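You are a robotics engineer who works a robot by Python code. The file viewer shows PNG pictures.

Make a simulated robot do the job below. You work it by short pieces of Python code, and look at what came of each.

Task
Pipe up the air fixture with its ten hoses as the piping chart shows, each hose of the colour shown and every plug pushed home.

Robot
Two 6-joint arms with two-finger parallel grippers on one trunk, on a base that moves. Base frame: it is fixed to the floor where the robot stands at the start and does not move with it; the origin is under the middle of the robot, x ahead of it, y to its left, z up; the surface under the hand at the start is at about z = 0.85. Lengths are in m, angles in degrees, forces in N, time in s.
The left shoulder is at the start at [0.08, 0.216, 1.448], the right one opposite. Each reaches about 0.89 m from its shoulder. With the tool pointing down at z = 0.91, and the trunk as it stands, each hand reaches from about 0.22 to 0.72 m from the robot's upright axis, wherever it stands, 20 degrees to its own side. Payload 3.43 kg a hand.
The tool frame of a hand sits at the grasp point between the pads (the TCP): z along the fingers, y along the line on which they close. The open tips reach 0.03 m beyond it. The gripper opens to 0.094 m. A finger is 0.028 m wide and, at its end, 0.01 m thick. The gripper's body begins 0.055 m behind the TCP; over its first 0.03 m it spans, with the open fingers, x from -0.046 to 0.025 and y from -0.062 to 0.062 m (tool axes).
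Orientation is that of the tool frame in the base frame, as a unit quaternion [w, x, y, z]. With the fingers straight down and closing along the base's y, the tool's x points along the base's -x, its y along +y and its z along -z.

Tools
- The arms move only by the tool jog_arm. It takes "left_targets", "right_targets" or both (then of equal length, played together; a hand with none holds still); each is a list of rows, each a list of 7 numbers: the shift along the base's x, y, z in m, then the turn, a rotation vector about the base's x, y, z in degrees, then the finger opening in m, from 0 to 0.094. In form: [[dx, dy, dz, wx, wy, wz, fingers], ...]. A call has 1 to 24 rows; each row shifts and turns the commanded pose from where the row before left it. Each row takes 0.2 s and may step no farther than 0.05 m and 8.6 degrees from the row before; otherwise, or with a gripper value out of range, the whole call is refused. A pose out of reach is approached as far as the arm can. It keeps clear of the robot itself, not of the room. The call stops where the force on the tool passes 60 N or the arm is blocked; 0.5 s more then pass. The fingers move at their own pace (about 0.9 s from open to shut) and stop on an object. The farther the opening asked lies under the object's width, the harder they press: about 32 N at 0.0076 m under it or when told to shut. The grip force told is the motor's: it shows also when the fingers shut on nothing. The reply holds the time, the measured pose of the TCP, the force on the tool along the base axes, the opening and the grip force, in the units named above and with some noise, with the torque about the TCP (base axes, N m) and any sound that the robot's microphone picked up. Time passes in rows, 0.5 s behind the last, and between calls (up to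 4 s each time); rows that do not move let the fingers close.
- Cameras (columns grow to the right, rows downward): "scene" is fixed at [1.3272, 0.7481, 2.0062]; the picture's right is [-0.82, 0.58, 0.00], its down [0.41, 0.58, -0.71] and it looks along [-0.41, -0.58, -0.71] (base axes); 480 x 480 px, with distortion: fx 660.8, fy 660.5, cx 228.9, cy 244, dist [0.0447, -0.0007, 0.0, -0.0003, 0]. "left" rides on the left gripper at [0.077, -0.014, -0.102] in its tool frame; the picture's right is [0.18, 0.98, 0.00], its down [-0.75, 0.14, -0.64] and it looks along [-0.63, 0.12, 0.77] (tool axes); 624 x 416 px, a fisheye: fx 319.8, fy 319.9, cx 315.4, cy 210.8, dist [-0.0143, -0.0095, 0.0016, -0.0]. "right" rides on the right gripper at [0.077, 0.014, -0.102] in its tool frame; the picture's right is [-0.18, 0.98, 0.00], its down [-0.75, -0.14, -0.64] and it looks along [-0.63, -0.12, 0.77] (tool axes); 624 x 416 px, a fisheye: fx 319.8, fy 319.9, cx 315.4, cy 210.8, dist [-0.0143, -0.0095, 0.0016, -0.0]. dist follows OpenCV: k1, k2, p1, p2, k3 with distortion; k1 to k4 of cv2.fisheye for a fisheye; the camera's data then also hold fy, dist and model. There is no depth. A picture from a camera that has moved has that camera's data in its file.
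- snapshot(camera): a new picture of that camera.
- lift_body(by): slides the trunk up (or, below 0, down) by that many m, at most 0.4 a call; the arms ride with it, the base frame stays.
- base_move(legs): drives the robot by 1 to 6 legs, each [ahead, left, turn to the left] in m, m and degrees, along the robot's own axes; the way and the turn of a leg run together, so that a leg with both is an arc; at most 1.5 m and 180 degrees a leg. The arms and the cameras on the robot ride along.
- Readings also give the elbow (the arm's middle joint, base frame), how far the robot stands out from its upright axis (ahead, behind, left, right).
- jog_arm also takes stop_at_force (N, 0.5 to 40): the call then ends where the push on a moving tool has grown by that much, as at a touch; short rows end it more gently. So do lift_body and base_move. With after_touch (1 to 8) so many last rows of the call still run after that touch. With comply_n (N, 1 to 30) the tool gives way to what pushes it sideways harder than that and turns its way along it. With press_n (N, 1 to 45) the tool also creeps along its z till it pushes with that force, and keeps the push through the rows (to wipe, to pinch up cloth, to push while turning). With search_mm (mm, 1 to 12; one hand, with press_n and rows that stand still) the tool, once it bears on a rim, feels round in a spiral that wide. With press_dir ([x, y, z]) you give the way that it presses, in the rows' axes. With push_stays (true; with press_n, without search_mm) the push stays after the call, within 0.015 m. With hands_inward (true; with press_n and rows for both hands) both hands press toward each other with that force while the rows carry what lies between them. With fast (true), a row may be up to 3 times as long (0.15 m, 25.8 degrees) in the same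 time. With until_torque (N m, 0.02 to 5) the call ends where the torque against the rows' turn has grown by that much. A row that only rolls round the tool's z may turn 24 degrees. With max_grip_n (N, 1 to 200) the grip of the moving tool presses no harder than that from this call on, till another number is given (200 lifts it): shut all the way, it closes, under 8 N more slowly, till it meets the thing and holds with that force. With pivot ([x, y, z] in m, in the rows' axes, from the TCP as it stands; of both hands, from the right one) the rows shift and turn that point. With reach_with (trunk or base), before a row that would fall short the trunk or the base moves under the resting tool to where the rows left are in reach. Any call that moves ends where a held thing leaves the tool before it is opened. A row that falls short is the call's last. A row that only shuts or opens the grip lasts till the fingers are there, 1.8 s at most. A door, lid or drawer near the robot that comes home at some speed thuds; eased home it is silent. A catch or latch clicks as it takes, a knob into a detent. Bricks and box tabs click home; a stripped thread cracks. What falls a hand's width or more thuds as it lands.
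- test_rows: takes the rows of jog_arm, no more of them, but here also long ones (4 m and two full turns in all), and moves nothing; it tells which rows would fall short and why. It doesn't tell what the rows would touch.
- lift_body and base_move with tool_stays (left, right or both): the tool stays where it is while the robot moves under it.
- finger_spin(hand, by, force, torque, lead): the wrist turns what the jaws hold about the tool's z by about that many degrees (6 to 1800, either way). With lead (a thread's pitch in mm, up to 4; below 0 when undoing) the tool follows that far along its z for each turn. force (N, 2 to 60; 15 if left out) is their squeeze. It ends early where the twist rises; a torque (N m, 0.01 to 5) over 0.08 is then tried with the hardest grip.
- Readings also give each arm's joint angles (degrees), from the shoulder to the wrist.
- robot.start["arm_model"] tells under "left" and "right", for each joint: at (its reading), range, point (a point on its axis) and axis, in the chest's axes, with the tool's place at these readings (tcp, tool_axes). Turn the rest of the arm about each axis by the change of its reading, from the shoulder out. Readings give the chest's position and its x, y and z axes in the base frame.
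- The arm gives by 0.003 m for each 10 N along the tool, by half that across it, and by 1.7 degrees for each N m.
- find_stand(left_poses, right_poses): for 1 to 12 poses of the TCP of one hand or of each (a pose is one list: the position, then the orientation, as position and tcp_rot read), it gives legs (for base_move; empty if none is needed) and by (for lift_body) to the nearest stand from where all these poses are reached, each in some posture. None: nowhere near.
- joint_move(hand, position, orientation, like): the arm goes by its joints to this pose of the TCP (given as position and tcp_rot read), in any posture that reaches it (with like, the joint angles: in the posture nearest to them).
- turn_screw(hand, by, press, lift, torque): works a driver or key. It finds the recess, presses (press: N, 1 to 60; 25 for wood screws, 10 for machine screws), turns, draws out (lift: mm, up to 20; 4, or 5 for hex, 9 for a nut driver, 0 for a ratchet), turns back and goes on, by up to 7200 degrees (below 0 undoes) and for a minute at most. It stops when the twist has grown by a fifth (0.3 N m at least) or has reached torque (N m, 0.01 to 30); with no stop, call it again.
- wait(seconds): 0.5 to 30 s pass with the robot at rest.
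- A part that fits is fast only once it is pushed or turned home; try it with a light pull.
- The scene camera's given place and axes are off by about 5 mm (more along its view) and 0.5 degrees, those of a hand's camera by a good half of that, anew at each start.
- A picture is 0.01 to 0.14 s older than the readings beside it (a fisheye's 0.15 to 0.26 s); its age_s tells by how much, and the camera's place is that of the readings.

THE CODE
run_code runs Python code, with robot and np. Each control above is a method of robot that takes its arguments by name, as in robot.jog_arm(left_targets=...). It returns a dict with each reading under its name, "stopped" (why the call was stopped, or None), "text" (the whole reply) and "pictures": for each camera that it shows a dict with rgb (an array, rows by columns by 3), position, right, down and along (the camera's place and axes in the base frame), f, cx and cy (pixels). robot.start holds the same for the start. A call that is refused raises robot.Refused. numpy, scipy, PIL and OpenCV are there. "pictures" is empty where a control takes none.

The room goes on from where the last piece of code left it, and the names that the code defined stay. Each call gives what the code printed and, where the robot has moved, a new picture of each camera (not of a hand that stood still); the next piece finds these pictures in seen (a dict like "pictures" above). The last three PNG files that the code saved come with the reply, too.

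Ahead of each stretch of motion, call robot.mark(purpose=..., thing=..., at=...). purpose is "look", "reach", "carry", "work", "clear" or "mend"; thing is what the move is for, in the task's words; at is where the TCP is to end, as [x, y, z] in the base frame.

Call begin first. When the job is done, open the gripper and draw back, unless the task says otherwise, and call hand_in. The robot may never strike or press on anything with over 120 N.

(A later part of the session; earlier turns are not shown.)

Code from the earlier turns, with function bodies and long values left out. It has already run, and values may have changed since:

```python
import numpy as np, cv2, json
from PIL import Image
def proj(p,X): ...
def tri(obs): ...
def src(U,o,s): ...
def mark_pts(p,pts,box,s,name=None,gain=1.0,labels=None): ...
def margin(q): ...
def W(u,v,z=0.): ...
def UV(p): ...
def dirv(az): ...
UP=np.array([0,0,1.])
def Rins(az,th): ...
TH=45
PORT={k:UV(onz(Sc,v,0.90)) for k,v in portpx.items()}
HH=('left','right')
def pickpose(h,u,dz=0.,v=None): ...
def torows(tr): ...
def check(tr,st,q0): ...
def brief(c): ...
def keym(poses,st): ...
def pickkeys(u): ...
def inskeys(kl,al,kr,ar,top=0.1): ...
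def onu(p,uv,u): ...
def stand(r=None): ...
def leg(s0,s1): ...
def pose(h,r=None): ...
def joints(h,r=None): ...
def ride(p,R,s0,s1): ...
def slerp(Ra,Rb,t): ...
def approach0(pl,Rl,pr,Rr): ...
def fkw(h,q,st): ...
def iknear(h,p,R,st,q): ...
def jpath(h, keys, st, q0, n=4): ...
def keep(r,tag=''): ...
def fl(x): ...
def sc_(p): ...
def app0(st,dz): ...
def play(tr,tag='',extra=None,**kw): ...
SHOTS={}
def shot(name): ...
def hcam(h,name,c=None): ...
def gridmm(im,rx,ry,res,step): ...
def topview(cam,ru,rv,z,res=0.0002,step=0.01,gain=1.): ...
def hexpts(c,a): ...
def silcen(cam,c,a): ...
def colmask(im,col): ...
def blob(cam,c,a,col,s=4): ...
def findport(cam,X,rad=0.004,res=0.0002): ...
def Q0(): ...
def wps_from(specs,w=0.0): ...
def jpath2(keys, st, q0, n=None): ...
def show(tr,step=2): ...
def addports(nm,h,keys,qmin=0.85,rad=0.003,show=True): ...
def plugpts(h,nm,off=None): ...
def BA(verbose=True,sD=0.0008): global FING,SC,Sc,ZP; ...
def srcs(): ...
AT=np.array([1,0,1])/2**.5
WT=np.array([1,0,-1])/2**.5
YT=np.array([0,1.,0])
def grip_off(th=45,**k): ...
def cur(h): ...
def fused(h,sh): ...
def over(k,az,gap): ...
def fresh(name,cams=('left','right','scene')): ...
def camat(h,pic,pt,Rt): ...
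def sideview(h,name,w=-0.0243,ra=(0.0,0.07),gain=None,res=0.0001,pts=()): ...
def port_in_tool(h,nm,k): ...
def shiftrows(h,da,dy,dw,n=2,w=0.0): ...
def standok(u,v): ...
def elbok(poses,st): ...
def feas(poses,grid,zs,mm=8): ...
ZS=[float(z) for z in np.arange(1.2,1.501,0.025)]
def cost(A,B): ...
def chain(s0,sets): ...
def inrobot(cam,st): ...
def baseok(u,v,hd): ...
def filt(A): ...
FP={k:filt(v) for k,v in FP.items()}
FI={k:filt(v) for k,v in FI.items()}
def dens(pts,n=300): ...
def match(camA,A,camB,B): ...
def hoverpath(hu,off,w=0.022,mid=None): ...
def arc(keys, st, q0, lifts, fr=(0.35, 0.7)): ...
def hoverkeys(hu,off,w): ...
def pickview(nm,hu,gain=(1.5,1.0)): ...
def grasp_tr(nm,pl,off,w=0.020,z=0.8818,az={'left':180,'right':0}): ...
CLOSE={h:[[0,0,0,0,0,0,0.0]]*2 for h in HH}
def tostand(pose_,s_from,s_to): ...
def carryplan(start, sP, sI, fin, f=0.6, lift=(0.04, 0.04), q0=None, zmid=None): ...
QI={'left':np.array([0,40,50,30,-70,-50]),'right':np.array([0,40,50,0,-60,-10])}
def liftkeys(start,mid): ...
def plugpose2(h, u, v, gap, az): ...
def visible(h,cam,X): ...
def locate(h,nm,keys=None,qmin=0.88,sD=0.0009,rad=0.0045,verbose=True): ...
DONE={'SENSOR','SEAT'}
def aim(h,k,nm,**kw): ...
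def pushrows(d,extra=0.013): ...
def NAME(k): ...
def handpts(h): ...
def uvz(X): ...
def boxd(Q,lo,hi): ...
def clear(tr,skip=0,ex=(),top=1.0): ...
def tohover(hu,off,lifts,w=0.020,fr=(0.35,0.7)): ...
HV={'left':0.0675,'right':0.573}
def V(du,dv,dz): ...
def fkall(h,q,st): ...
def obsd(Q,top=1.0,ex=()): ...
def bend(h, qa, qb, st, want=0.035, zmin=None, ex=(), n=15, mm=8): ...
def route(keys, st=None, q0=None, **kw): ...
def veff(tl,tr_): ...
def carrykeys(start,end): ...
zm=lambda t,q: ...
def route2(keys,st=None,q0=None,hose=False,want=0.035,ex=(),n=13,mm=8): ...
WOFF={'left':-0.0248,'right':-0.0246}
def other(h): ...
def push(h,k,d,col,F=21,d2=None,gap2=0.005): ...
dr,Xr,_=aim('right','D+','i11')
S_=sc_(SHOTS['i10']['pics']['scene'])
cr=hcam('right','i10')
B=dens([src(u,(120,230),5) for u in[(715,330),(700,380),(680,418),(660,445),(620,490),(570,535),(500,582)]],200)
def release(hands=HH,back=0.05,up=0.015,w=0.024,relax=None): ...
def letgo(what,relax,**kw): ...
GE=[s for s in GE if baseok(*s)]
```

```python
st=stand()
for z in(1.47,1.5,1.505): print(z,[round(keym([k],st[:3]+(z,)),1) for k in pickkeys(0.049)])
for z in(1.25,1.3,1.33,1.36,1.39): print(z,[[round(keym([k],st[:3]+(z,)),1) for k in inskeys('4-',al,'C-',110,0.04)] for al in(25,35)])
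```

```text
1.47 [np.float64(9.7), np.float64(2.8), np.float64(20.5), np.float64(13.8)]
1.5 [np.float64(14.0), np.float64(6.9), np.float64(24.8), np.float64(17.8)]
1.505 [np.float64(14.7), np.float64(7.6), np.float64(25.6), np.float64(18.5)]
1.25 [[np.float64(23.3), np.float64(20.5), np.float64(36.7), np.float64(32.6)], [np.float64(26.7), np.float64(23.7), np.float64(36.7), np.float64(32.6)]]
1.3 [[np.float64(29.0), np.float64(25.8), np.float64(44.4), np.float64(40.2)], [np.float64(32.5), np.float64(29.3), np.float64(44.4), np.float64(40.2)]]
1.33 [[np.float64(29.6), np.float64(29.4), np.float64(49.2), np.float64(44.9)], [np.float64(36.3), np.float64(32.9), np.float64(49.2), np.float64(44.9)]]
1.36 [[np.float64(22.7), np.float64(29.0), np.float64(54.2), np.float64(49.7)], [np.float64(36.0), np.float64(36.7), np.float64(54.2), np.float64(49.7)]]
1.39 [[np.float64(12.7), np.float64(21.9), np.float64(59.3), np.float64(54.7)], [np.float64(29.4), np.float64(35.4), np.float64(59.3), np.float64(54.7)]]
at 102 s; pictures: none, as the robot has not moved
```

```python
robot.mark(purpose='reach',thing='black hose',at=fl(pickpose('left',0.049)[0]))
r=keep(robot.lift_body(by=1.5-stand()[3]),'trunk')
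EXTRA=[((0.29,0.11,0.8),(0.36,0.24,1.0)),((0.40,0.12,0.8),(0.62,0.33,1.08))]
def hoverkeys(hu,off,w,dz=0.04): return {h:[cur(h)+(w,),pickpose(h,hu[h]+off,dz,HV[h])+(w,)] for h in HH}
HV={'left':0.0675,'right':0.573}
tr,c=route2(hoverkeys({'left':0.047,'right':0.0505},-0.0017,0.020))
assert c['m']>4 and c['gap']>0.15
r=play(tr,'hover')
```

```text
trunk t=105.5 stopped=None
  left uvz=[0.5335 0.0574 1.1869] F=[0.0, 0.0, 0.4] w=0.0233 g=0.0 q=[ 26.  49.  56.  35. -76. -51.]
  right uvz=[0.3521 0.2747 1.1898] F=[0.0, -0.7, 0.2] w=0.0235 g=0.1 q=[-29.  36.  80.  18. -75. -23.]
  stand=[-0.3112  0.274  75.2191  1.496 ]
  stops so far: 1
16 {'m': np.float64(7.21), 'mm': {'left': np.float64(7.0), 'right': np.float64(16.0)}, 'jump': np.float64(7.73), 'gap': np.float64(0.18), 'elb': np.float64(1.13), 'sing': np.float64(75.03), 'qe': {'left': array([ -18.,  -13.,   97.,  -39., -108.,  -62.]), 'right': array([-30.,   0.,  84., -43., -96., -75.])}}
0 [0.552 0.073 1.171] [0.371 0.259 1.174] span 0.260
3 [0.464 0.069 1.109] [0.322 0.313 1.116] span 0.283
6 [0.357 0.059 1.039] [0.257 0.379 1.051] span 0.335
9 [0.249 0.059 0.982] [0.189 0.447 0.992] span 0.392
12 [0.14  0.069 0.935] [0.115 0.517 0.938] span 0.448
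15 [0.045 0.068 0.897] [0.049 0.573 0.897] span 0.506
{'left': {'table': 0.025, 'fix': 0.078, 'chart': 0.356, 'plug': ('SENSOR', 0.042)}, 'right': {'table': 0.025, 'fix': 0.141, 'chart': 0.155, 'plug': ('D-', 0.121)}}
hover t=109.0 stopped=None
  left uvz=[0.0455 0.0837 0.924 ] F=[-0.6, -0.5, -0.3] w=0.0205 g=0.1 q=[ -18.  -14.   98.  -39. -108.  -62.]
  right uvz=[0.0463 0.5582 0.9202] F=[0.5, -0.7, -0.1] w=0.0193 g=0.1 q=[-30.  -0.  85. -43. -96. -76.]
  stand=[-0.3111  0.276  75.2252  1.4968]
  left joints allow a turn about the tool's z of: [110.0, -230.0]
  right joints allow a turn about the tool's z of: [240.0, -90.0]
  stops so far: 1
at 109 s; pictures: scene, right, left
```

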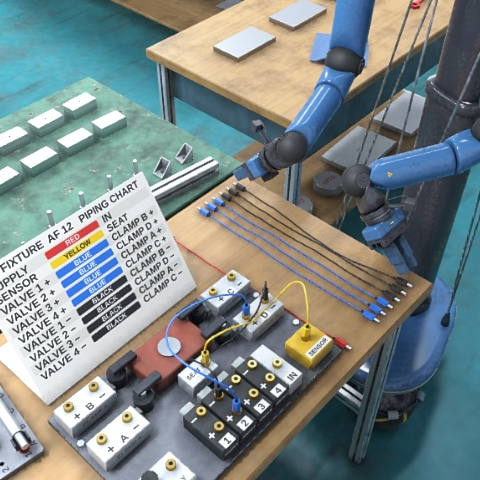

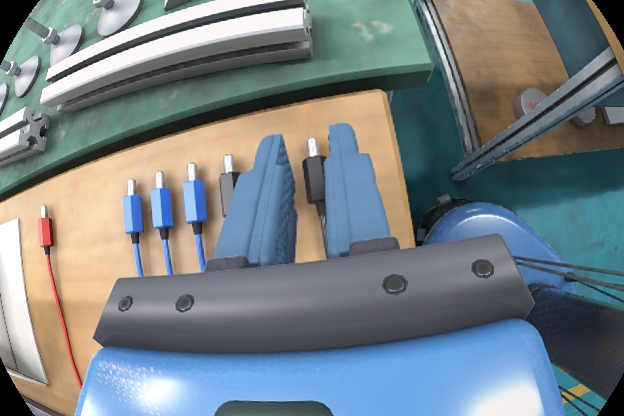

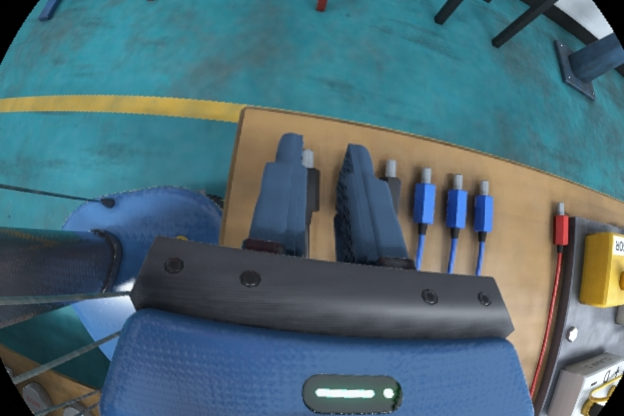

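```python
fresh('h4');pickview('h4',0.06)
mark_pts(sc_(SHOTS['h4']['pics']['scene']),[],(130,250,350,430),5,'b.png',gain=1.1)
```

```text
left tcp [0.0454 0.0831 0.9236]
right tcp [0.0461 0.5586 0.9204]
at 109 s; pictures: a.png, b.png
```

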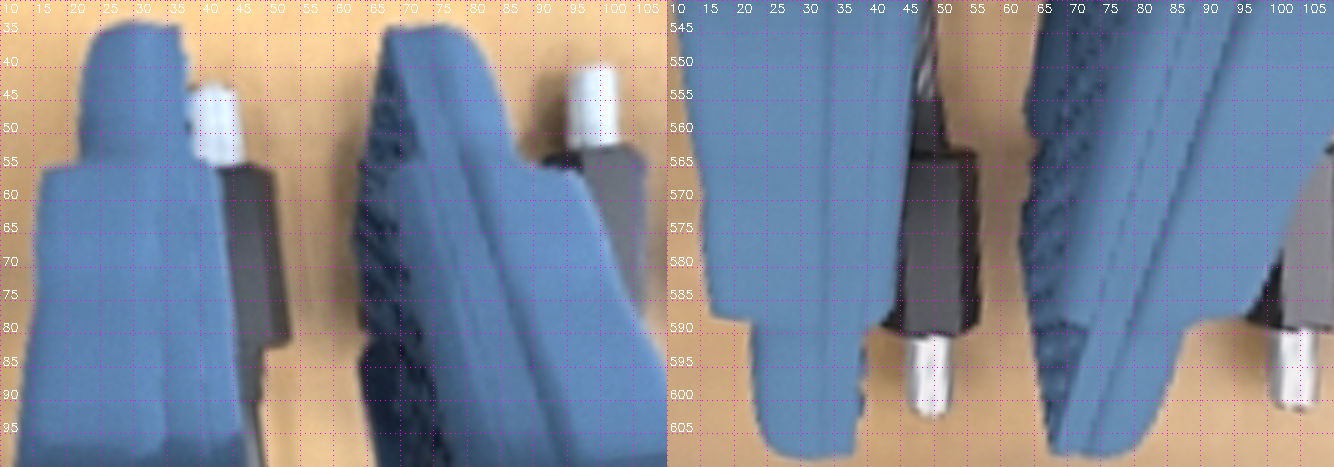

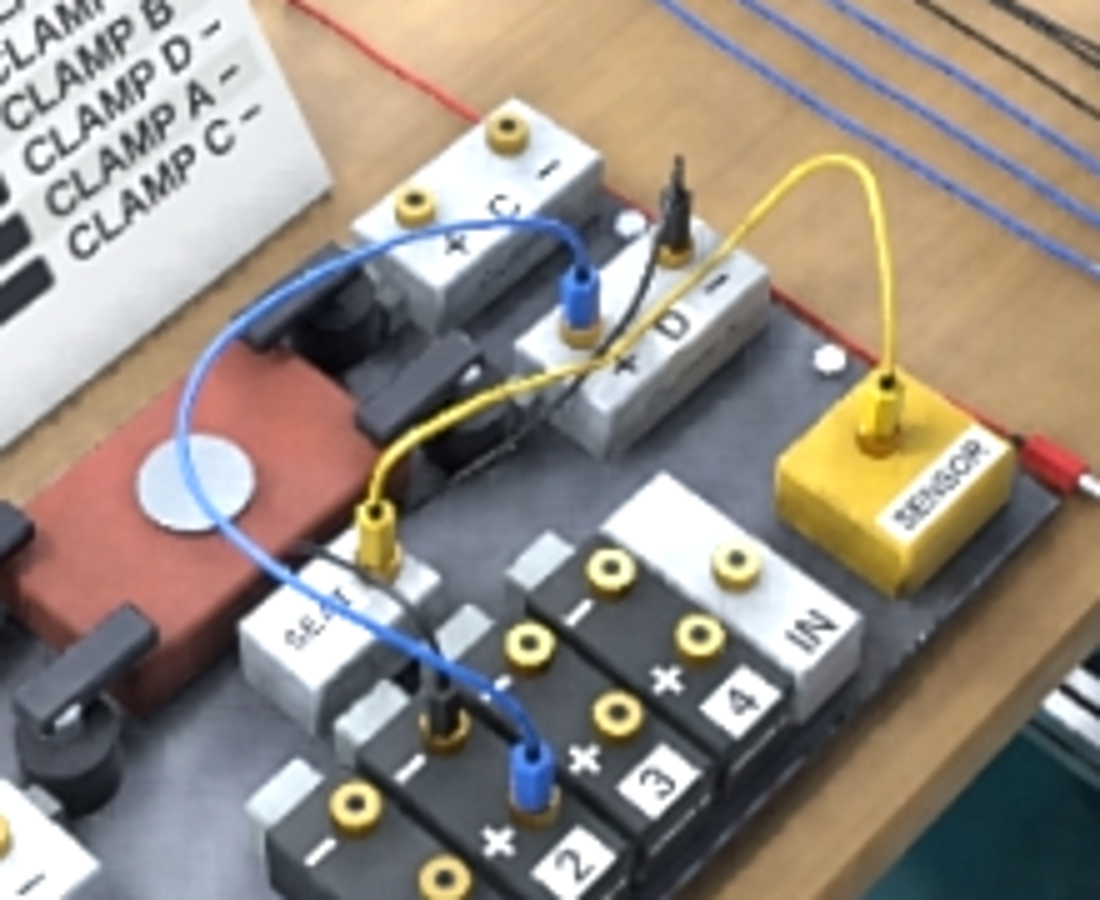

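```python
def grasp(nm,tips,az,off,what,w=0.020):
    pl={}
    for h,b in zip(HH,(0.0003,0.001)):
        a=np.radians(az[h]);pl[h]=np.array(tips[h])-np.array([np.sin(a),np.cos(a)])*(0.0435-0.0153+b)
    g=grasp_tr(nm,pl,off,w=w,z=0.8817,az=az)
    robot.mark(purpose='reach',thing=what+' plugs',at=fl(g['left'][0][-1]))
    r=play(g,'grasp',extra=CLOSE)
    fresh('g',HH);Image.fromarray(np.hstack([sideview(h,'g',ra=(-0.01,0.05)) for h in HH])).save('b.png')
    for h in HH: WOFF[h]=0.5*(0.8572-pose(h)[0][2])+0.5*-0.0245
    print(WOFF);return r
r=grasp('h4',{'left':(0.0420,0.0426),'right':(0.0494,0.6023)},{'left':185,'right':1},-0.0015,'black hose')
```

```text
grasp t=111.3 stopped=None
  left uvz=[0.0439 0.0858 0.8806] F=[-0.9, 0.1, 1.2] w=0.0144 g=32.5 q=[ -16.  -10.   87.  -36. -105.  -54.]
  right uvz=[0.0488 0.5576 0.8813] F=[-1.0, 0.8, -0.5] w=0.0149 g=32.1 q=[-30.   2.  75. -43. -91. -70.]
  stand=[-0.3115  0.2762 75.2191  1.4968]
  left_mean force: [-0.38, 0.29, 0.87]
  right_mean force: [-0.04, 0.58, 0.56]
  left joints allow a turn about the tool's z of: [110.0, -220.0]
  right joints allow a turn about the tool's z of: [240.0, -100.0]
  stops so far: 1
{'left': np.float64(-0.023950000000000044), 'right': np.float64(-0.024300000000000006)}
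at 111 s; pictures: scene, right, left, b.png
```

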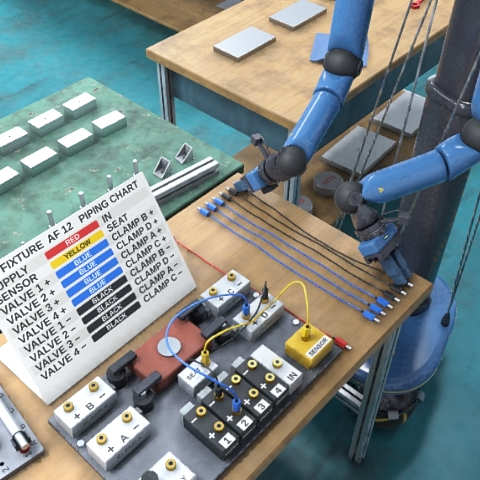

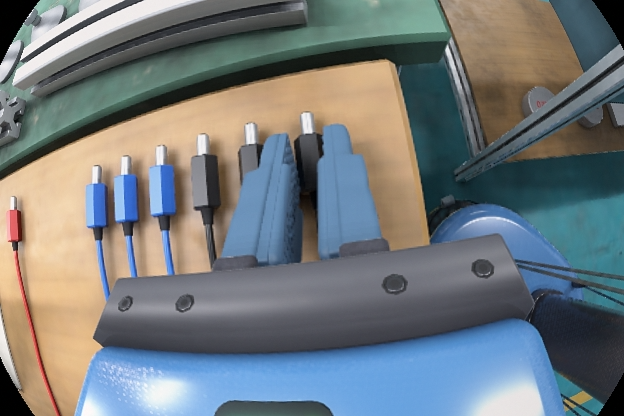

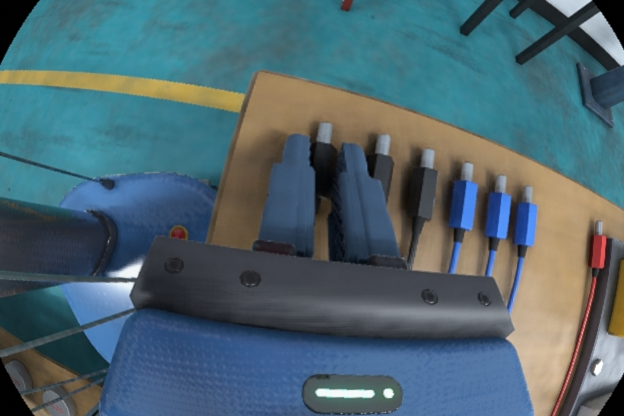

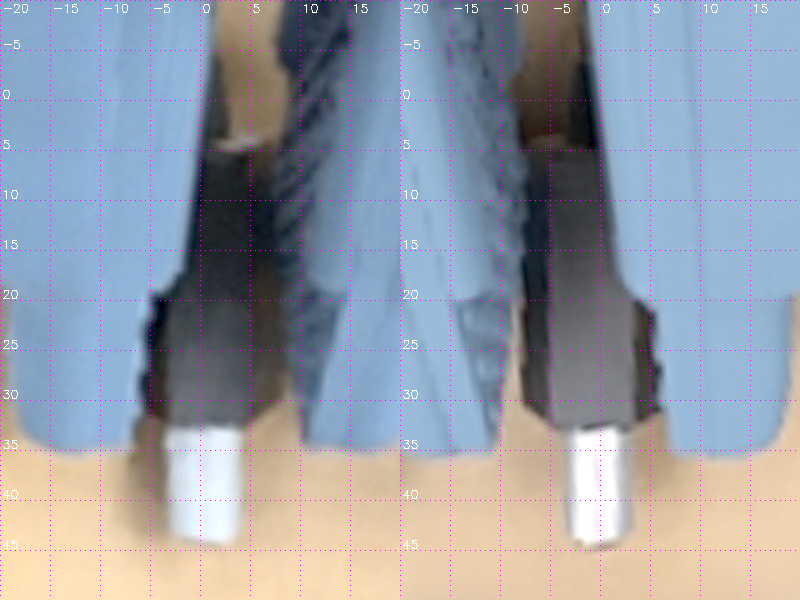

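```python
TIP={'left':(0.0445,0.0004),'right':(0.0447,-0.0002)}
def plugpose2(h,u,v,gap,az):
    R=Rins(az,TH);a,y=TIP[h]; return W(u,v,0.9122+gap)-R@(AT*a+YT*y+WT*WOFF[h]),R
st=stand();zI=1.335;dzT=st[3]-zI
print([margin(iknear(h,*plugpose2(h,*PORT[k][:2],-0.025,az),st[:3]+(zI,),QI[h])) for h,k,az in(('left','4-',15),('right','C-',80))])
fin={'left':plugpose2('left',*PORT['4-'][:2],0.014,15),'right':plugpose2('right',*PORT['C-'][:2],0.014,80)}
tr,c=route2(carrykeys({h:cur(h) for h in HH},{h:(fin[h][0]+UP*dzT,fin[h][1]) for h in HH}),hose=True)
assert c['m']>4 and c['gap']>0.15
robot.mark(purpose='carry',thing='black hose to VALVE 4 - and CLAMP C -',at=fl(fin['left'][0]))
r=play(tr,'carry')
```

```text
[np.float64(3.990592848660583), np.float64(46.65033869279955)]
hose bottom [[0.046, 0.842], [0.12, 0.856], [0.178, 0.881], [0.225, 0.91], [0.277, 0.963], [0.344, 1.017], [0.412, 1.036]]
24 {'m': np.float64(0.25), 'mm': {'left': np.float64(0.0), 'right': np.float64(17.0)}, 'jump': np.float64(7.08), 'gap': np.float64(0.17), 'elb': np.float64(1.13), 'sing': np.float64(74.08), 'qe': {'left': array([ 25.,  53.,  38.,  45., -87., -86.]), 'right': array([-38.,  27.,  86., -24., -74.,  32.])}}
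0 [0.043 0.071 0.856] [0.049 0.573 0.857] span 0.502
3 [0.063 0.085 0.902] [0.084 0.559 0.924] span 0.475
6 [0.108 0.104 0.904] [0.154 0.553 0.973] span 0.457
9 [0.147 0.144 0.906] [0.211 0.548 1.027] span 0.426
12 [0.187 0.207 0.932] [0.254 0.533 1.071] span 0.361
15 [0.244 0.254 0.99 ] [0.286 0.502 1.097] span 0.273
18 [0.344 0.251 1.061] [0.317 0.438 1.111] span 0.196
21 [0.445 0.186 1.102] [0.335 0.368 1.116] span 0.213
23 [0.485 0.144 1.117] [0.339 0.336 1.117] span 0.241
{'left': {'table': 0.031, 'fix': 0.075, 'chart': 0.216, 'plug': ('D-', 0.022)}, 'right': {'table': 0.049, 'fix': 0.18, 'chart': 0.094, 'plug': ('D-', 0.121)}}
Traceback (most recent call last):
  File "code92", line 9, in <module>
    assert c['m']>4 and c['gap']>0.15
           ^^^^^^^^^^^^^^^^^^^^^^^^^^
AssertionError
at 111 s; pictures: none, as the robot has not moved
```

```python
def carrykeys(start,end,up=0.025):
    return {h:[start[h]+(0.,),(start[h][0]+UP*up+(dirv(0) if h=='left' else -dirv(0))*0.005,start[h][1],0.),end[h]+(0.,)] for h in HH}
zI=1.32;dzT=st[3]-zI
print([margin(iknear(h,*plugpose2(h,*PORT[k][:2],-0.025,az),st[:3]+(zI,),QI[h])) for h,k,az in(('left','4-',20),('right','C-',78))])
fin={'left':plugpose2('left',*PORT['4-'][:2],0.014,20),'right':plugpose2('right',*PORT['C-'][:2],0.014,78)}
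tr,c=route2(carrykeys({h:cur(h) for h in HH},{h:(fin[h][0]+UP*dzT,fin[h][1]) for h in HH},0.022),hose=True)
print(np.round(c['Q']['left'][::2]))
```

```text
[np.float64(22.062947522965118), np.float64(43.69926691170335)]
hose bottom [[0.046, 0.827], [0.112, 0.882], [0.169, 0.92], [0.23, 0.951], [0.296, 0.994], [0.359, 1.032], [0.412, 1.051]]
23 {'m': np.float64(6.79), 'mm': {'left': np.float64(7.0), 'right': np.float64(20.0)}, 'jump': np.float64(12.53), 'gap': np.float64(0.17), 'elb': np.float64(1.13), 'sing': np.float64(76.87), 'qe': {'left': array([ 24.,  48.,  50.,  44., -89., -77.]), 'right': array([-39.,  28.,  87., -25., -77.,  33.])}}
0 [0.043 0.071 0.856] [0.049 0.573 0.857] span 0.502
3 [0.096 0.076 0.925] [0.094 0.562 0.932] span 0.486
6 [0.166 0.072 0.986] [0.147 0.53  0.998] span 0.459
9 [0.22  0.081 1.021] [0.182 0.5   1.026] span 0.421
12 [0.269 0.094 1.05 ] [0.213 0.47  1.043] span 0.381
15 [0.32  0.106 1.081] [0.244 0.437 1.062] span 0.340
18 [0.381 0.117 1.114] [0.281 0.397 1.089] span 0.299
21 [0.471 0.138 1.133] [0.331 0.345 1.126] span 0.250
22 [0.485 0.144 1.132] [0.34  0.336 1.132] span 0.241
{'left': {'table': 0.051, 'fix': 0.127, 'chart': 0.36, 'plug': ('SENSOR', 0.074)}, 'right': {'table': 0.056, 'fix': 0.159, 'chart': 0.147, 'plug': ('D-', 0.133)}}
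[[ -16.  -10.   87.  -36. -104.  -54.]
 [ -13.  -10.   98.  -35. -107.  -59.]
 [  -4.   -8.  108.  -31. -106.  -65.]
 [   4.   -4.  113.  -22. -107.  -67.]
 [  10.    1.  114.  -12. -107.  -68.]
 [  15.    6.  113.   -2. -108.  -67.]
 [  18.   11.  109.    8. -108.  -66.]
 [  22.   16.  104.   17. -108.  -66.]
 [  24.   23.   96.   26. -107.  -65.]
 [  26.   30.   86.   35. -104.  -67.]
 [  26.   39.   68.   41.  -97.  -71.]
 [  24.   48.   50.   44.  -89.  -77.]]
at 111 s; pictures: none, as the robot has not moved
```

```python
robot.mark(purpose='carry',thing='black hose to VALVE 4 - and CLAMP C -',at=fl(fin['left'][0]))
r=play(tr,'carry')
```

```text
carry t=116.3 stopped=None
  left uvz=[0.4761 0.1215 1.1474] F=[0.2, 0.1, 1.1] w=0.0144 g=31.9 q=[ 24.  48.  50.  44. -89. -77.]
  right uvz=[0.3159 0.3308 1.1496] F=[0.5, 0.0, -0.1] w=0.0149 g=32.3 q=[-39.  28.  87. -25. -77.  33.]
  stand=[-0.3116  0.2761 75.2191  1.4968]
  left joints allow a turn about the tool's z of: [90.0, -250.0]
  right joints allow a turn about the tool's z of: [140.0, -200.0]
  stops so far: 1
at 116 s; pictures: scene, right, left
```

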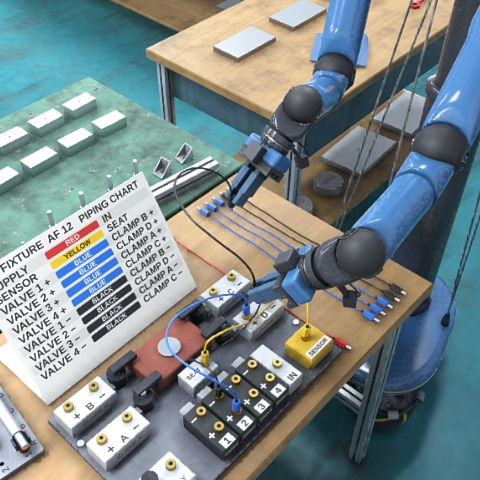

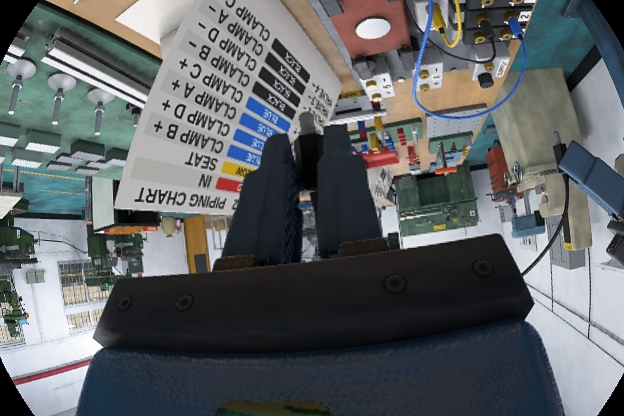

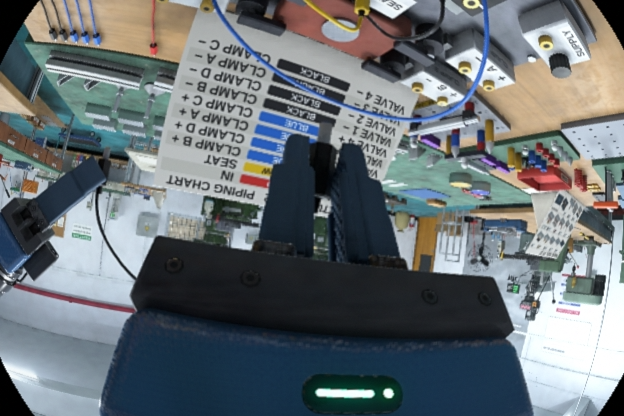

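```python
r=keep(robot.lift_body(by=-dzT),'trunk')
```

```text
trunk t=119.0 stopped=None
  left uvz=[0.4762 0.1216 0.9697] F=[0.4, -0.2, -0.1] w=0.0144 g=32.0 q=[ 24.  48.  50.  44. -88. -77.]
  right uvz=[0.3156 0.3305 0.9723] F=[-0.3, 0.5, -0.6] w=0.0149 g=31.6 q=[-38.  28.  87. -25. -77.  33.]
  stand=[-0.311   0.2751 75.2252  1.3217]
  stops so far: 1
at 119 s; pictures: scene, right, left
```

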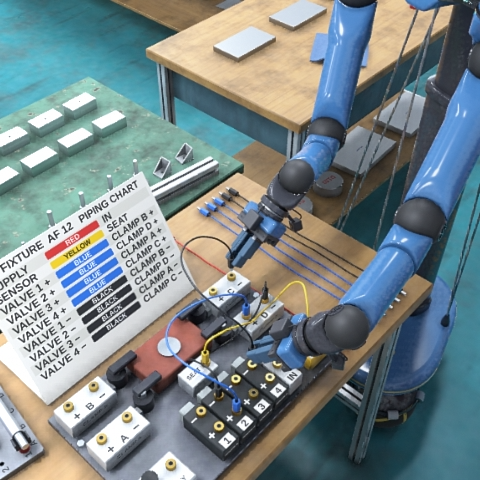

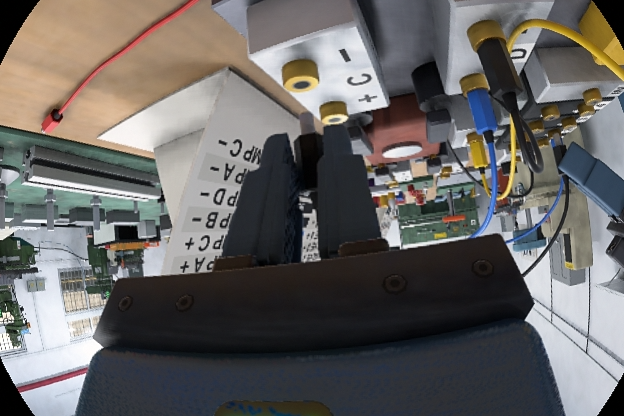

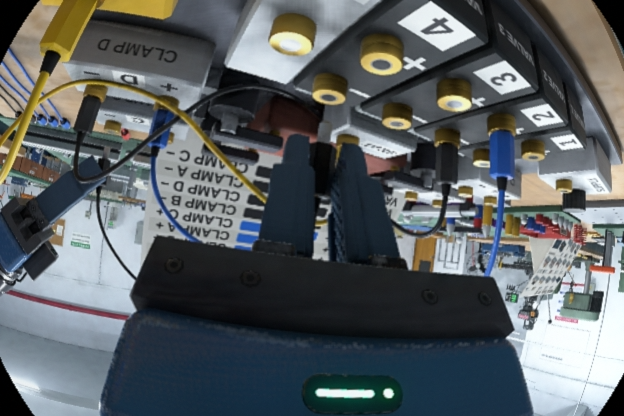

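```python
def look2(kl,kr,nm='i',**kw):
    fresh(nm,HH);D={};ims=[]
    for h,k in(('left',kl),('right',kr)):
        if k in DONE: ims.append(sideview(h,nm,w=WOFF[h]));continue
        D[h],X,_=aim(h,k,nm,**kw);ims.append(sideview(h,nm,w=WOFF[h],pts=[X]))
    Image.fromarray(np.hstack(ims)).save('a.png');return D
D=look2('4-','C-')
```

```text
left ports [('4-', 0.96), ('4+', 0.97), ('3-', 0.95), ('1+', 0.91)] res [ 0.1 -0.1 -0.1  0.1  0.   0.1  0.1 -0.1] d mm [0.8 0.8 0.7 0.1 0.1 0.5]
   left 4- tip->port (u,v,z) mm [ -0.9  -0.3 -13.5] port a,y,w [ 58.   -0.3 -23.3] tilt [-0.  -0.5]
right ports [('C+', 0.93), ('C-', 0.96)] res [ 0.3  0.1 -0.2 -0. ] d mm [-0.6  0.4  0.1  0.1 -0.1  0.3]
   right C- tip->port (u,v,z) mm [  0.4   0.8 -15.5] port a,y,w [ 60.2  -0.9 -24.9] tilt [ 0.  -0.1]
at 120 s; pictures: a.png
```

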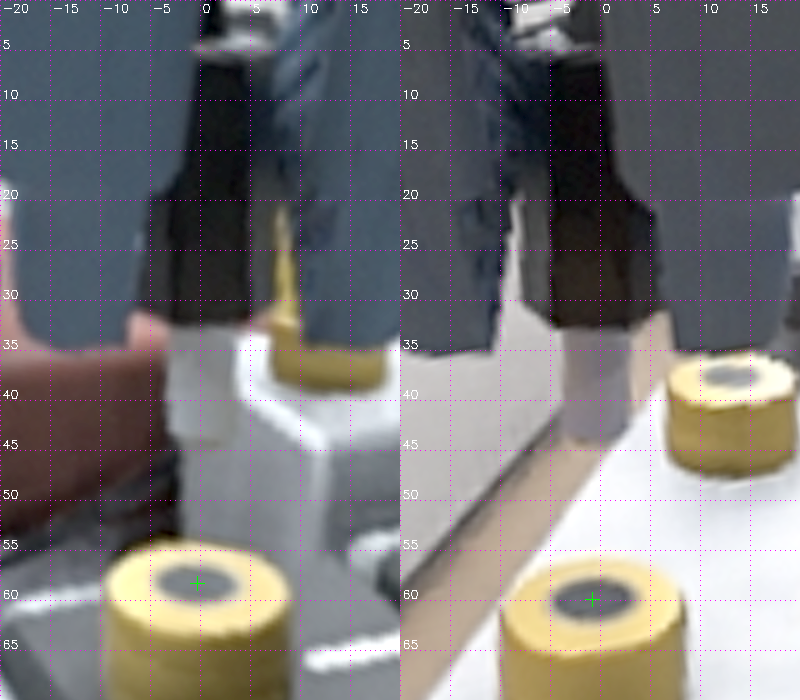

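```python
def push2(kl,kr,D,col,extra=0.0165,F=23):
    kw={};n1=max(int(np.ceil((-D[h][2]-0.0015)/0.0048)) for h in HH)
    rest=0.0122+extra-0.0055;n2=int(np.ceil(rest/0.003))
    for h in HH:
        d=D[h];rows=[np.r_[d[:2]*(([0.7,0.3]+[0]*9)[i] if n1>1 else 1),(d[2]+0.0015)/n1] for i in range(n1)]
        rows+=[np.array([0,0,-0.0035])]*2+[np.array([0,0,-rest/n2])]*n2
        kw[h+'_targets']=[list(map(float,np.r_[x,0,0,0,0.0])) for x in rows]
    robot.mark(purpose='work',thing='%s plugs into %s and %s'%(col,NAME(kl),NAME(kr)),at=fl(pose('left')[0]+D['left']-UP*0.0122))
    r=keep(robot.jog_arm(**kw,stop_at_force=F),'push')
    print('  home z',[0.9122+TIP[h][0]-0.0137 for h in HH],'torque',[r[h+'_wrist_torque'] for h in HH])
    fresh('i',HH);Image.fromarray(np.hstack([sideview(h,'i',w=WOFF[h],ra=(0,0.06)) for h in HH])).save('a.png')
    return r
r=push2('4-','C-',D,'black')
```

```text
push t=122.5 stopped=None
  left uvz=[0.475  0.12   0.9422] F=[1.7, -0.8, 19.5] w=0.0143 g=32.1 q=[ 25.  49.  42.  46. -83. -83.]
  right uvz=[0.3137 0.3307 0.9421] F=[1.9, 0.2, 20.8] w=0.0149 g=32.6 q=[-39.  26.  83. -27. -70.  36.]
  stand=[-0.3162  0.2758 75.2191  1.3223]
  left joints allow a turn about the tool's z of: [90.0, -250.0]
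  right joints allow a turn about the tool's z of: [130.0, -200.0]
  heard: snap, snap
  stops so far: 1
  home z [0.943, 0.9431999999999999] torque [[-0.41, -0.2, 0.06], [0.0, -0.46, 0.05]]
at 122 s; pictures: scene, right, left, a.png
```

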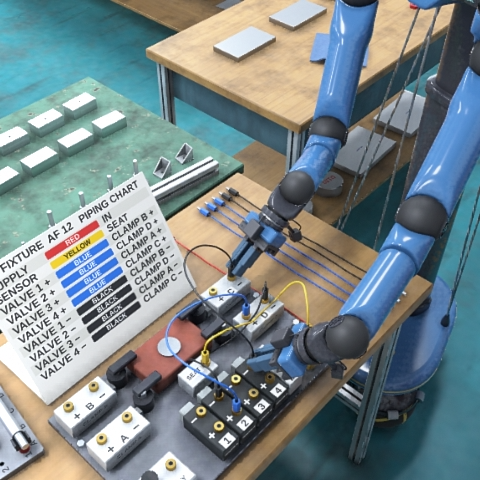

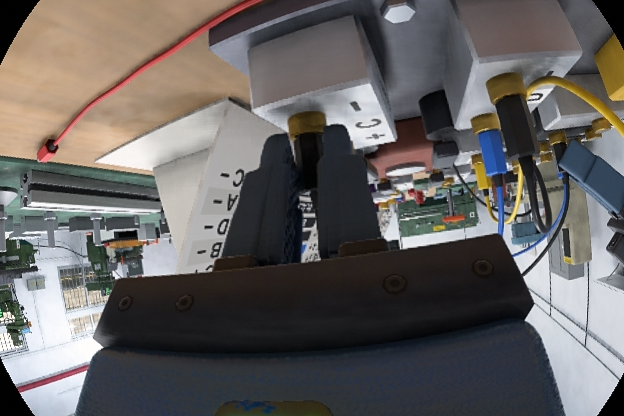

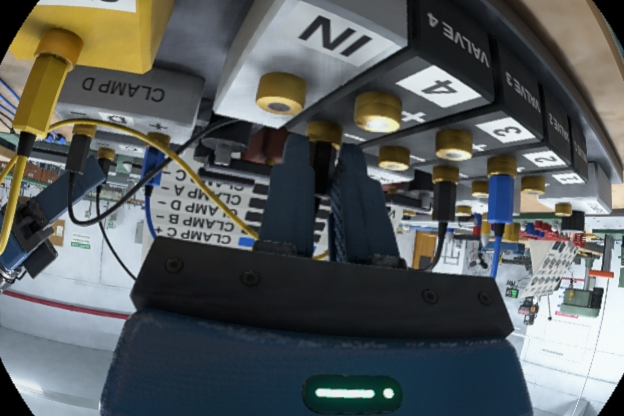

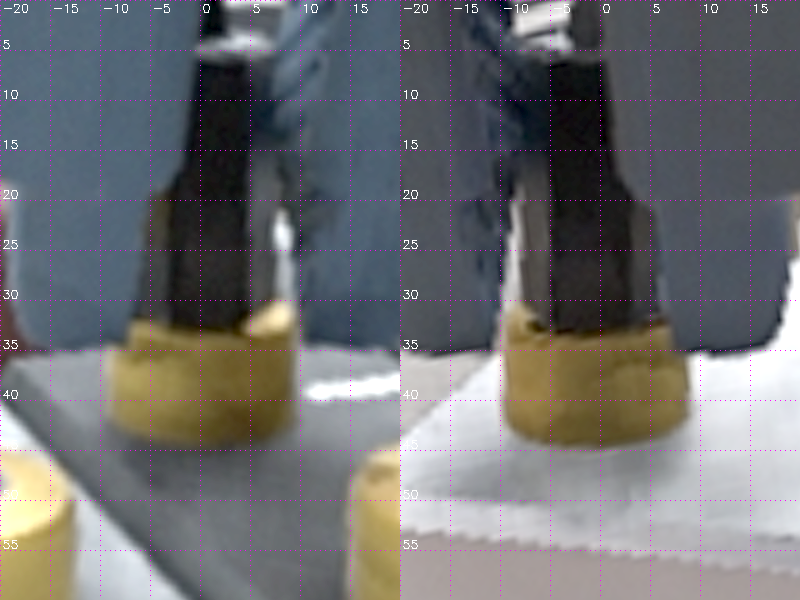

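```python
DONE|={'4-','C-'}
r=letgo('black hose',{'left':0.0145,'right':0.0145})
st=stand()
for z in(1.44,1.46,1.48): print(z,[round(keym([k],st[:3]+(z,)),1) for k in pickkeys(0.185)])
for z in(1.27,1.3,1.33,1.36): print(z,[round(keym([k],st[:3]+(z,)),1) for k in inskeys('4+',40,'C+',135,0.04)])
```

```text
release t=124.4 stopped=None
  left uvz=[0.4638 0.0871 0.9916] F=[0.0, 0.1, -0.8] w=0.0234 g=0.0 q=[ 28.  47.  56.  45. -94. -76.]
  right uvz=[0.2806 0.3236 0.9914] F=[-0.2, -0.4, -1.1] w=0.0236 g=0.1 q=[-41.  25.  96. -26. -83.  32.]
  stand=[-0.3111  0.2749 75.2191  1.3218]
  left joints allow a turn about the tool's z of: [90.0, -240.0]
  right joints allow a turn about the tool's z of: [140.0, -200.0]
  stops so far: 1
1.44 [np.float64(13.0), np.float64(6.3), np.float64(25.2), np.float64(17.8)]
1.46 [np.float64(15.9), np.float64(9.0), np.float64(28.6), np.float64(20.6)]
1.48 [np.float64(18.9), np.float64(11.7), np.float64(21.6), np.float64(23.6)]
1.27 [np.float64(28.9), np.float64(25.9), np.float64(40.8), np.float64(37.4)]
1.3 [np.float64(32.5), np.float64(29.3), np.float64(44.9), np.float64(41.2)]
1.33 [np.float64(36.3), np.float64(32.9), np.float64(42.2), np.float64(45.3)]
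1.36 [np.float64(38.3), np.float64(36.7), np.float64(36.9), np.float64(41.7)]
at 124 s; pictures: scene, right, left
```

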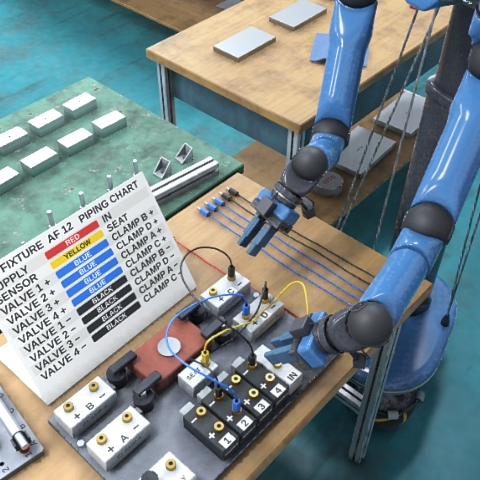

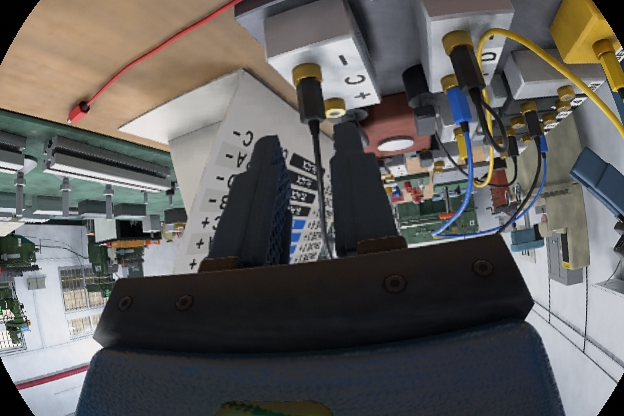

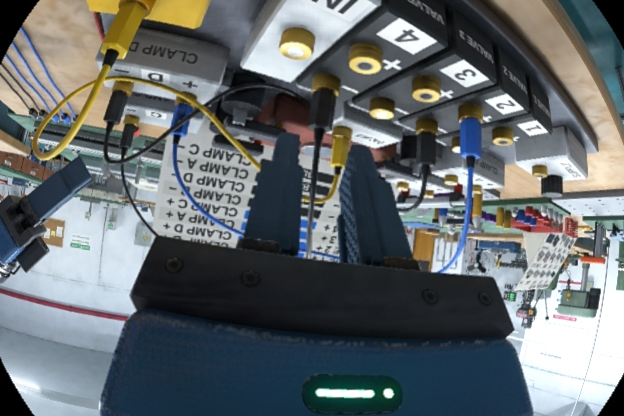

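```python
robot.mark(purpose='reach',thing='blue hose',at=fl(pickpose('left',0.185)[0]))
r=keep(robot.lift_body(by=1.465-stand()[3]),'trunk')
fresh('r4');S_=sc_(SHOTS['r4']['pics']['scene']);cl,cr=hcam('left','r4'),hcam('right','r4')
mark_pts(S_,[],(150,220,330,400),6,'a.png',gain=1.1);mark_pts(cl,[],(100,0,400,250),4,'b.png',gain=1.3)
EXTRA=[((0.29,0.11,0.8),(0.36,0.24,1.0)),((0.36,0.14,0.8),(0.62,0.38,1.10))]
tr,c=route2(hoverkeys({'left':0.1835,'right':0.1875},0.0017,0.020))
assert c['m']>4 and c['gap']>0.15
r=play(tr,'hover')
```

```text
trunk t=126.7 stopped=None
  left uvz=[0.4616 0.0879 1.1361] F=[0.3, -0.3, -0.9] w=0.0234 g=0.1 q=[ 28.  47.  57.  45. -94. -76.]
  right uvz=[0.28   0.3238 1.1336] F=[-0.5, 0.0, -0.1] w=0.0236 g=0.0 q=[-41.  25.  96. -26. -84.  32.]
  stand=[-0.3115  0.2751 75.2191  1.4626]
  stops so far: 1
21 {'m': np.float64(8.06), 'mm': {'left': np.float64(8.0), 'right': np.float64(20.0)}, 'jump': np.float64(6.36), 'gap': np.float64(0.19), 'elb': np.float64(1.11), 'sing': np.float64(83.44), 'qe': {'left': array([  -6.,    6.,   84.,  -43., -104.,  -74.]), 'right': array([-26.,  23.,  59., -44., -92., -77.])}}
0 [0.47  0.111 1.121] [0.304 0.329 1.118] span 0.274
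3 [0.425 0.081 1.086] [0.292 0.366 1.083] span 0.315
6 [0.374 0.054 1.043] [0.275 0.408 1.042] span 0.367
9 [0.322 0.04  1.003] [0.256 0.45  1.002] span 0.415
12 [0.27  0.038 0.969] [0.235 0.492 0.965] span 0.455
15 [0.225 0.049 0.932] [0.213 0.533 0.93 ] span 0.484
18 [0.196 0.062 0.905] [0.196 0.562 0.906] span 0.499
20 [0.185 0.067 0.897] [0.189 0.573 0.897] span 0.506
{'left': {'table': 0.025, 'fix': 0.061, 'chart': 0.289, 'plug': ('SENSOR', 0.05)}, 'right': {'table': 0.025, 'fix': 0.114, 'chart': 0.116, 'plug': ('C-', 0.071)}}
hover t=131.3 stopped=None
  left uvz=[0.1856 0.0813 0.9207] F=[0.2, 0.5, 0.0] w=0.0194 g=0.0 q=[  -6.    6.   84.  -43. -104.  -74.]
  right uvz=[0.1899 0.5579 0.9226] F=[-0.4, 0.0, 0.7] w=0.0195 g=0.1 q=[-26.  23.  60. -44. -92. -77.]
  stand=[-0.3122  0.2752 75.2252  1.4634]
  left joints allow a turn about the tool's z of: [90.0, -240.0]
  right joints allow a turn about the tool's z of: [250.0, -90.0]
  stops so far: 1
at 131 s; pictures: scene, right, left, a.png, b.png
```

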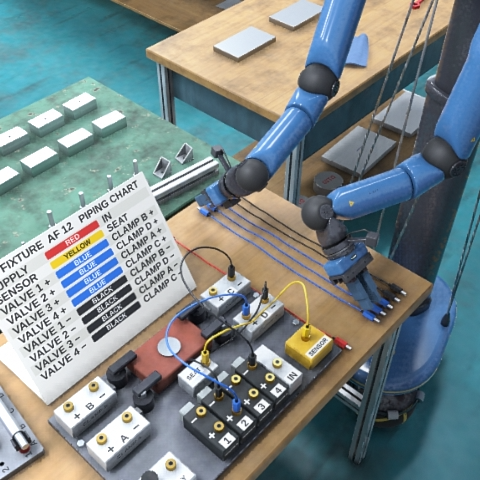

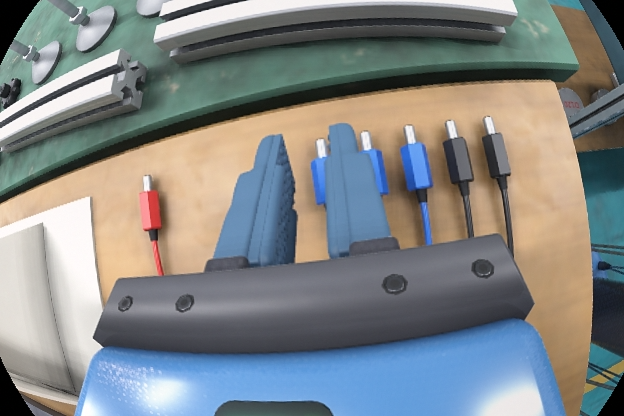

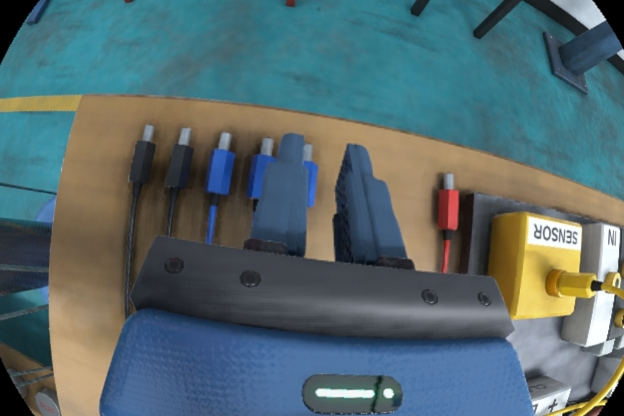

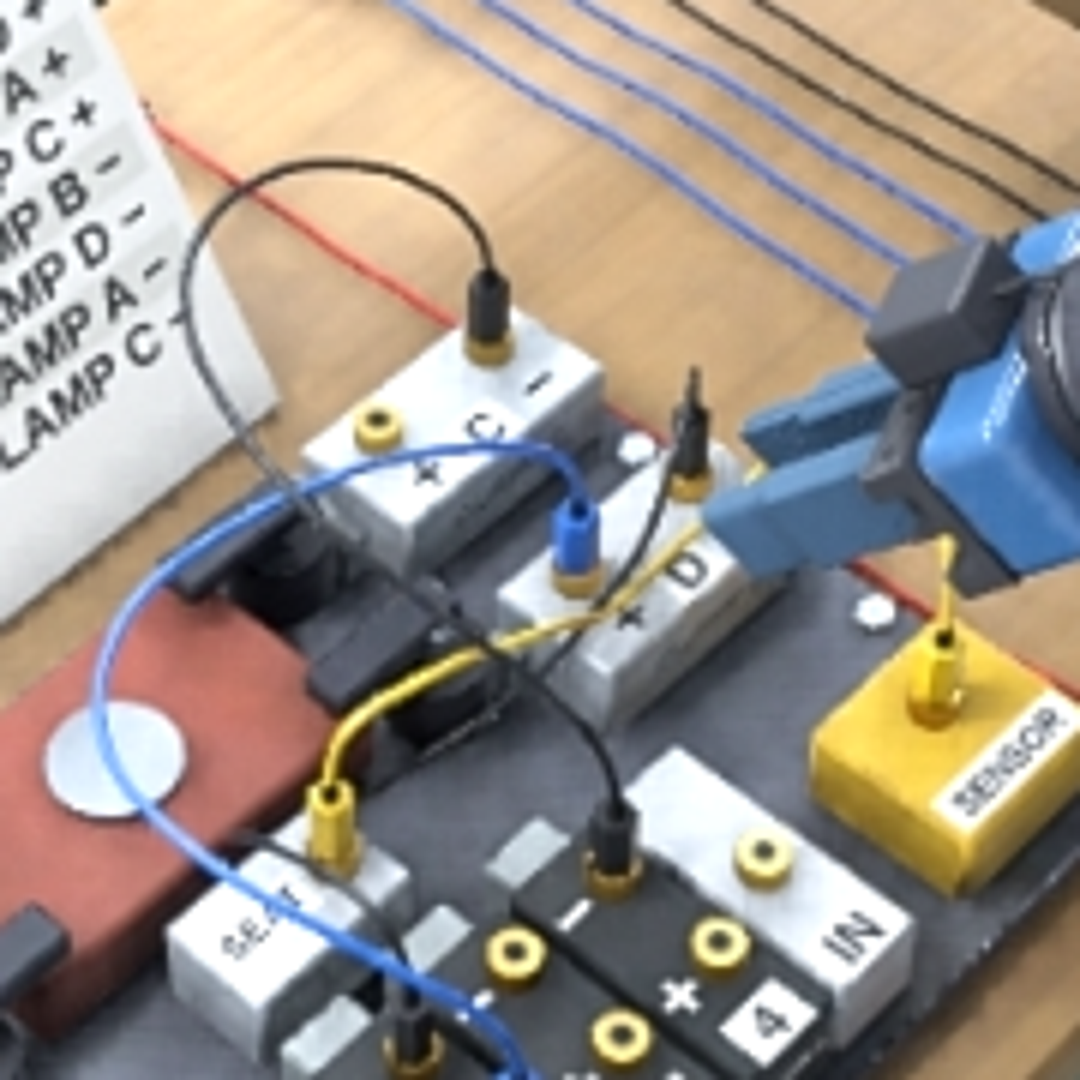

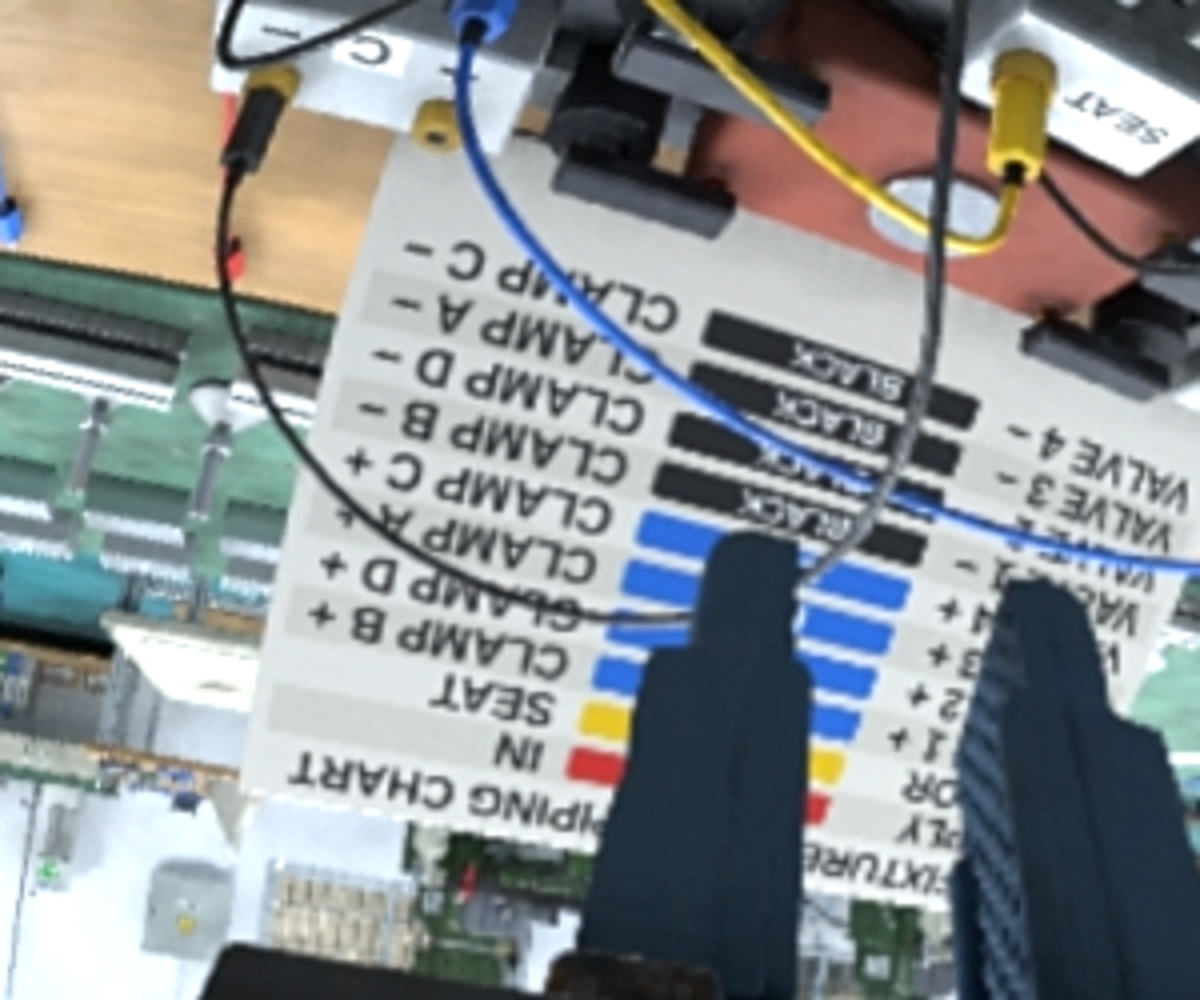

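```python
fresh('h5');pickview('h5',0.185)
```

```text
left tcp [0.1857 0.081  0.9207]
right tcp [0.19   0.5583 0.9225]
at 131 s; pictures: a.png
```

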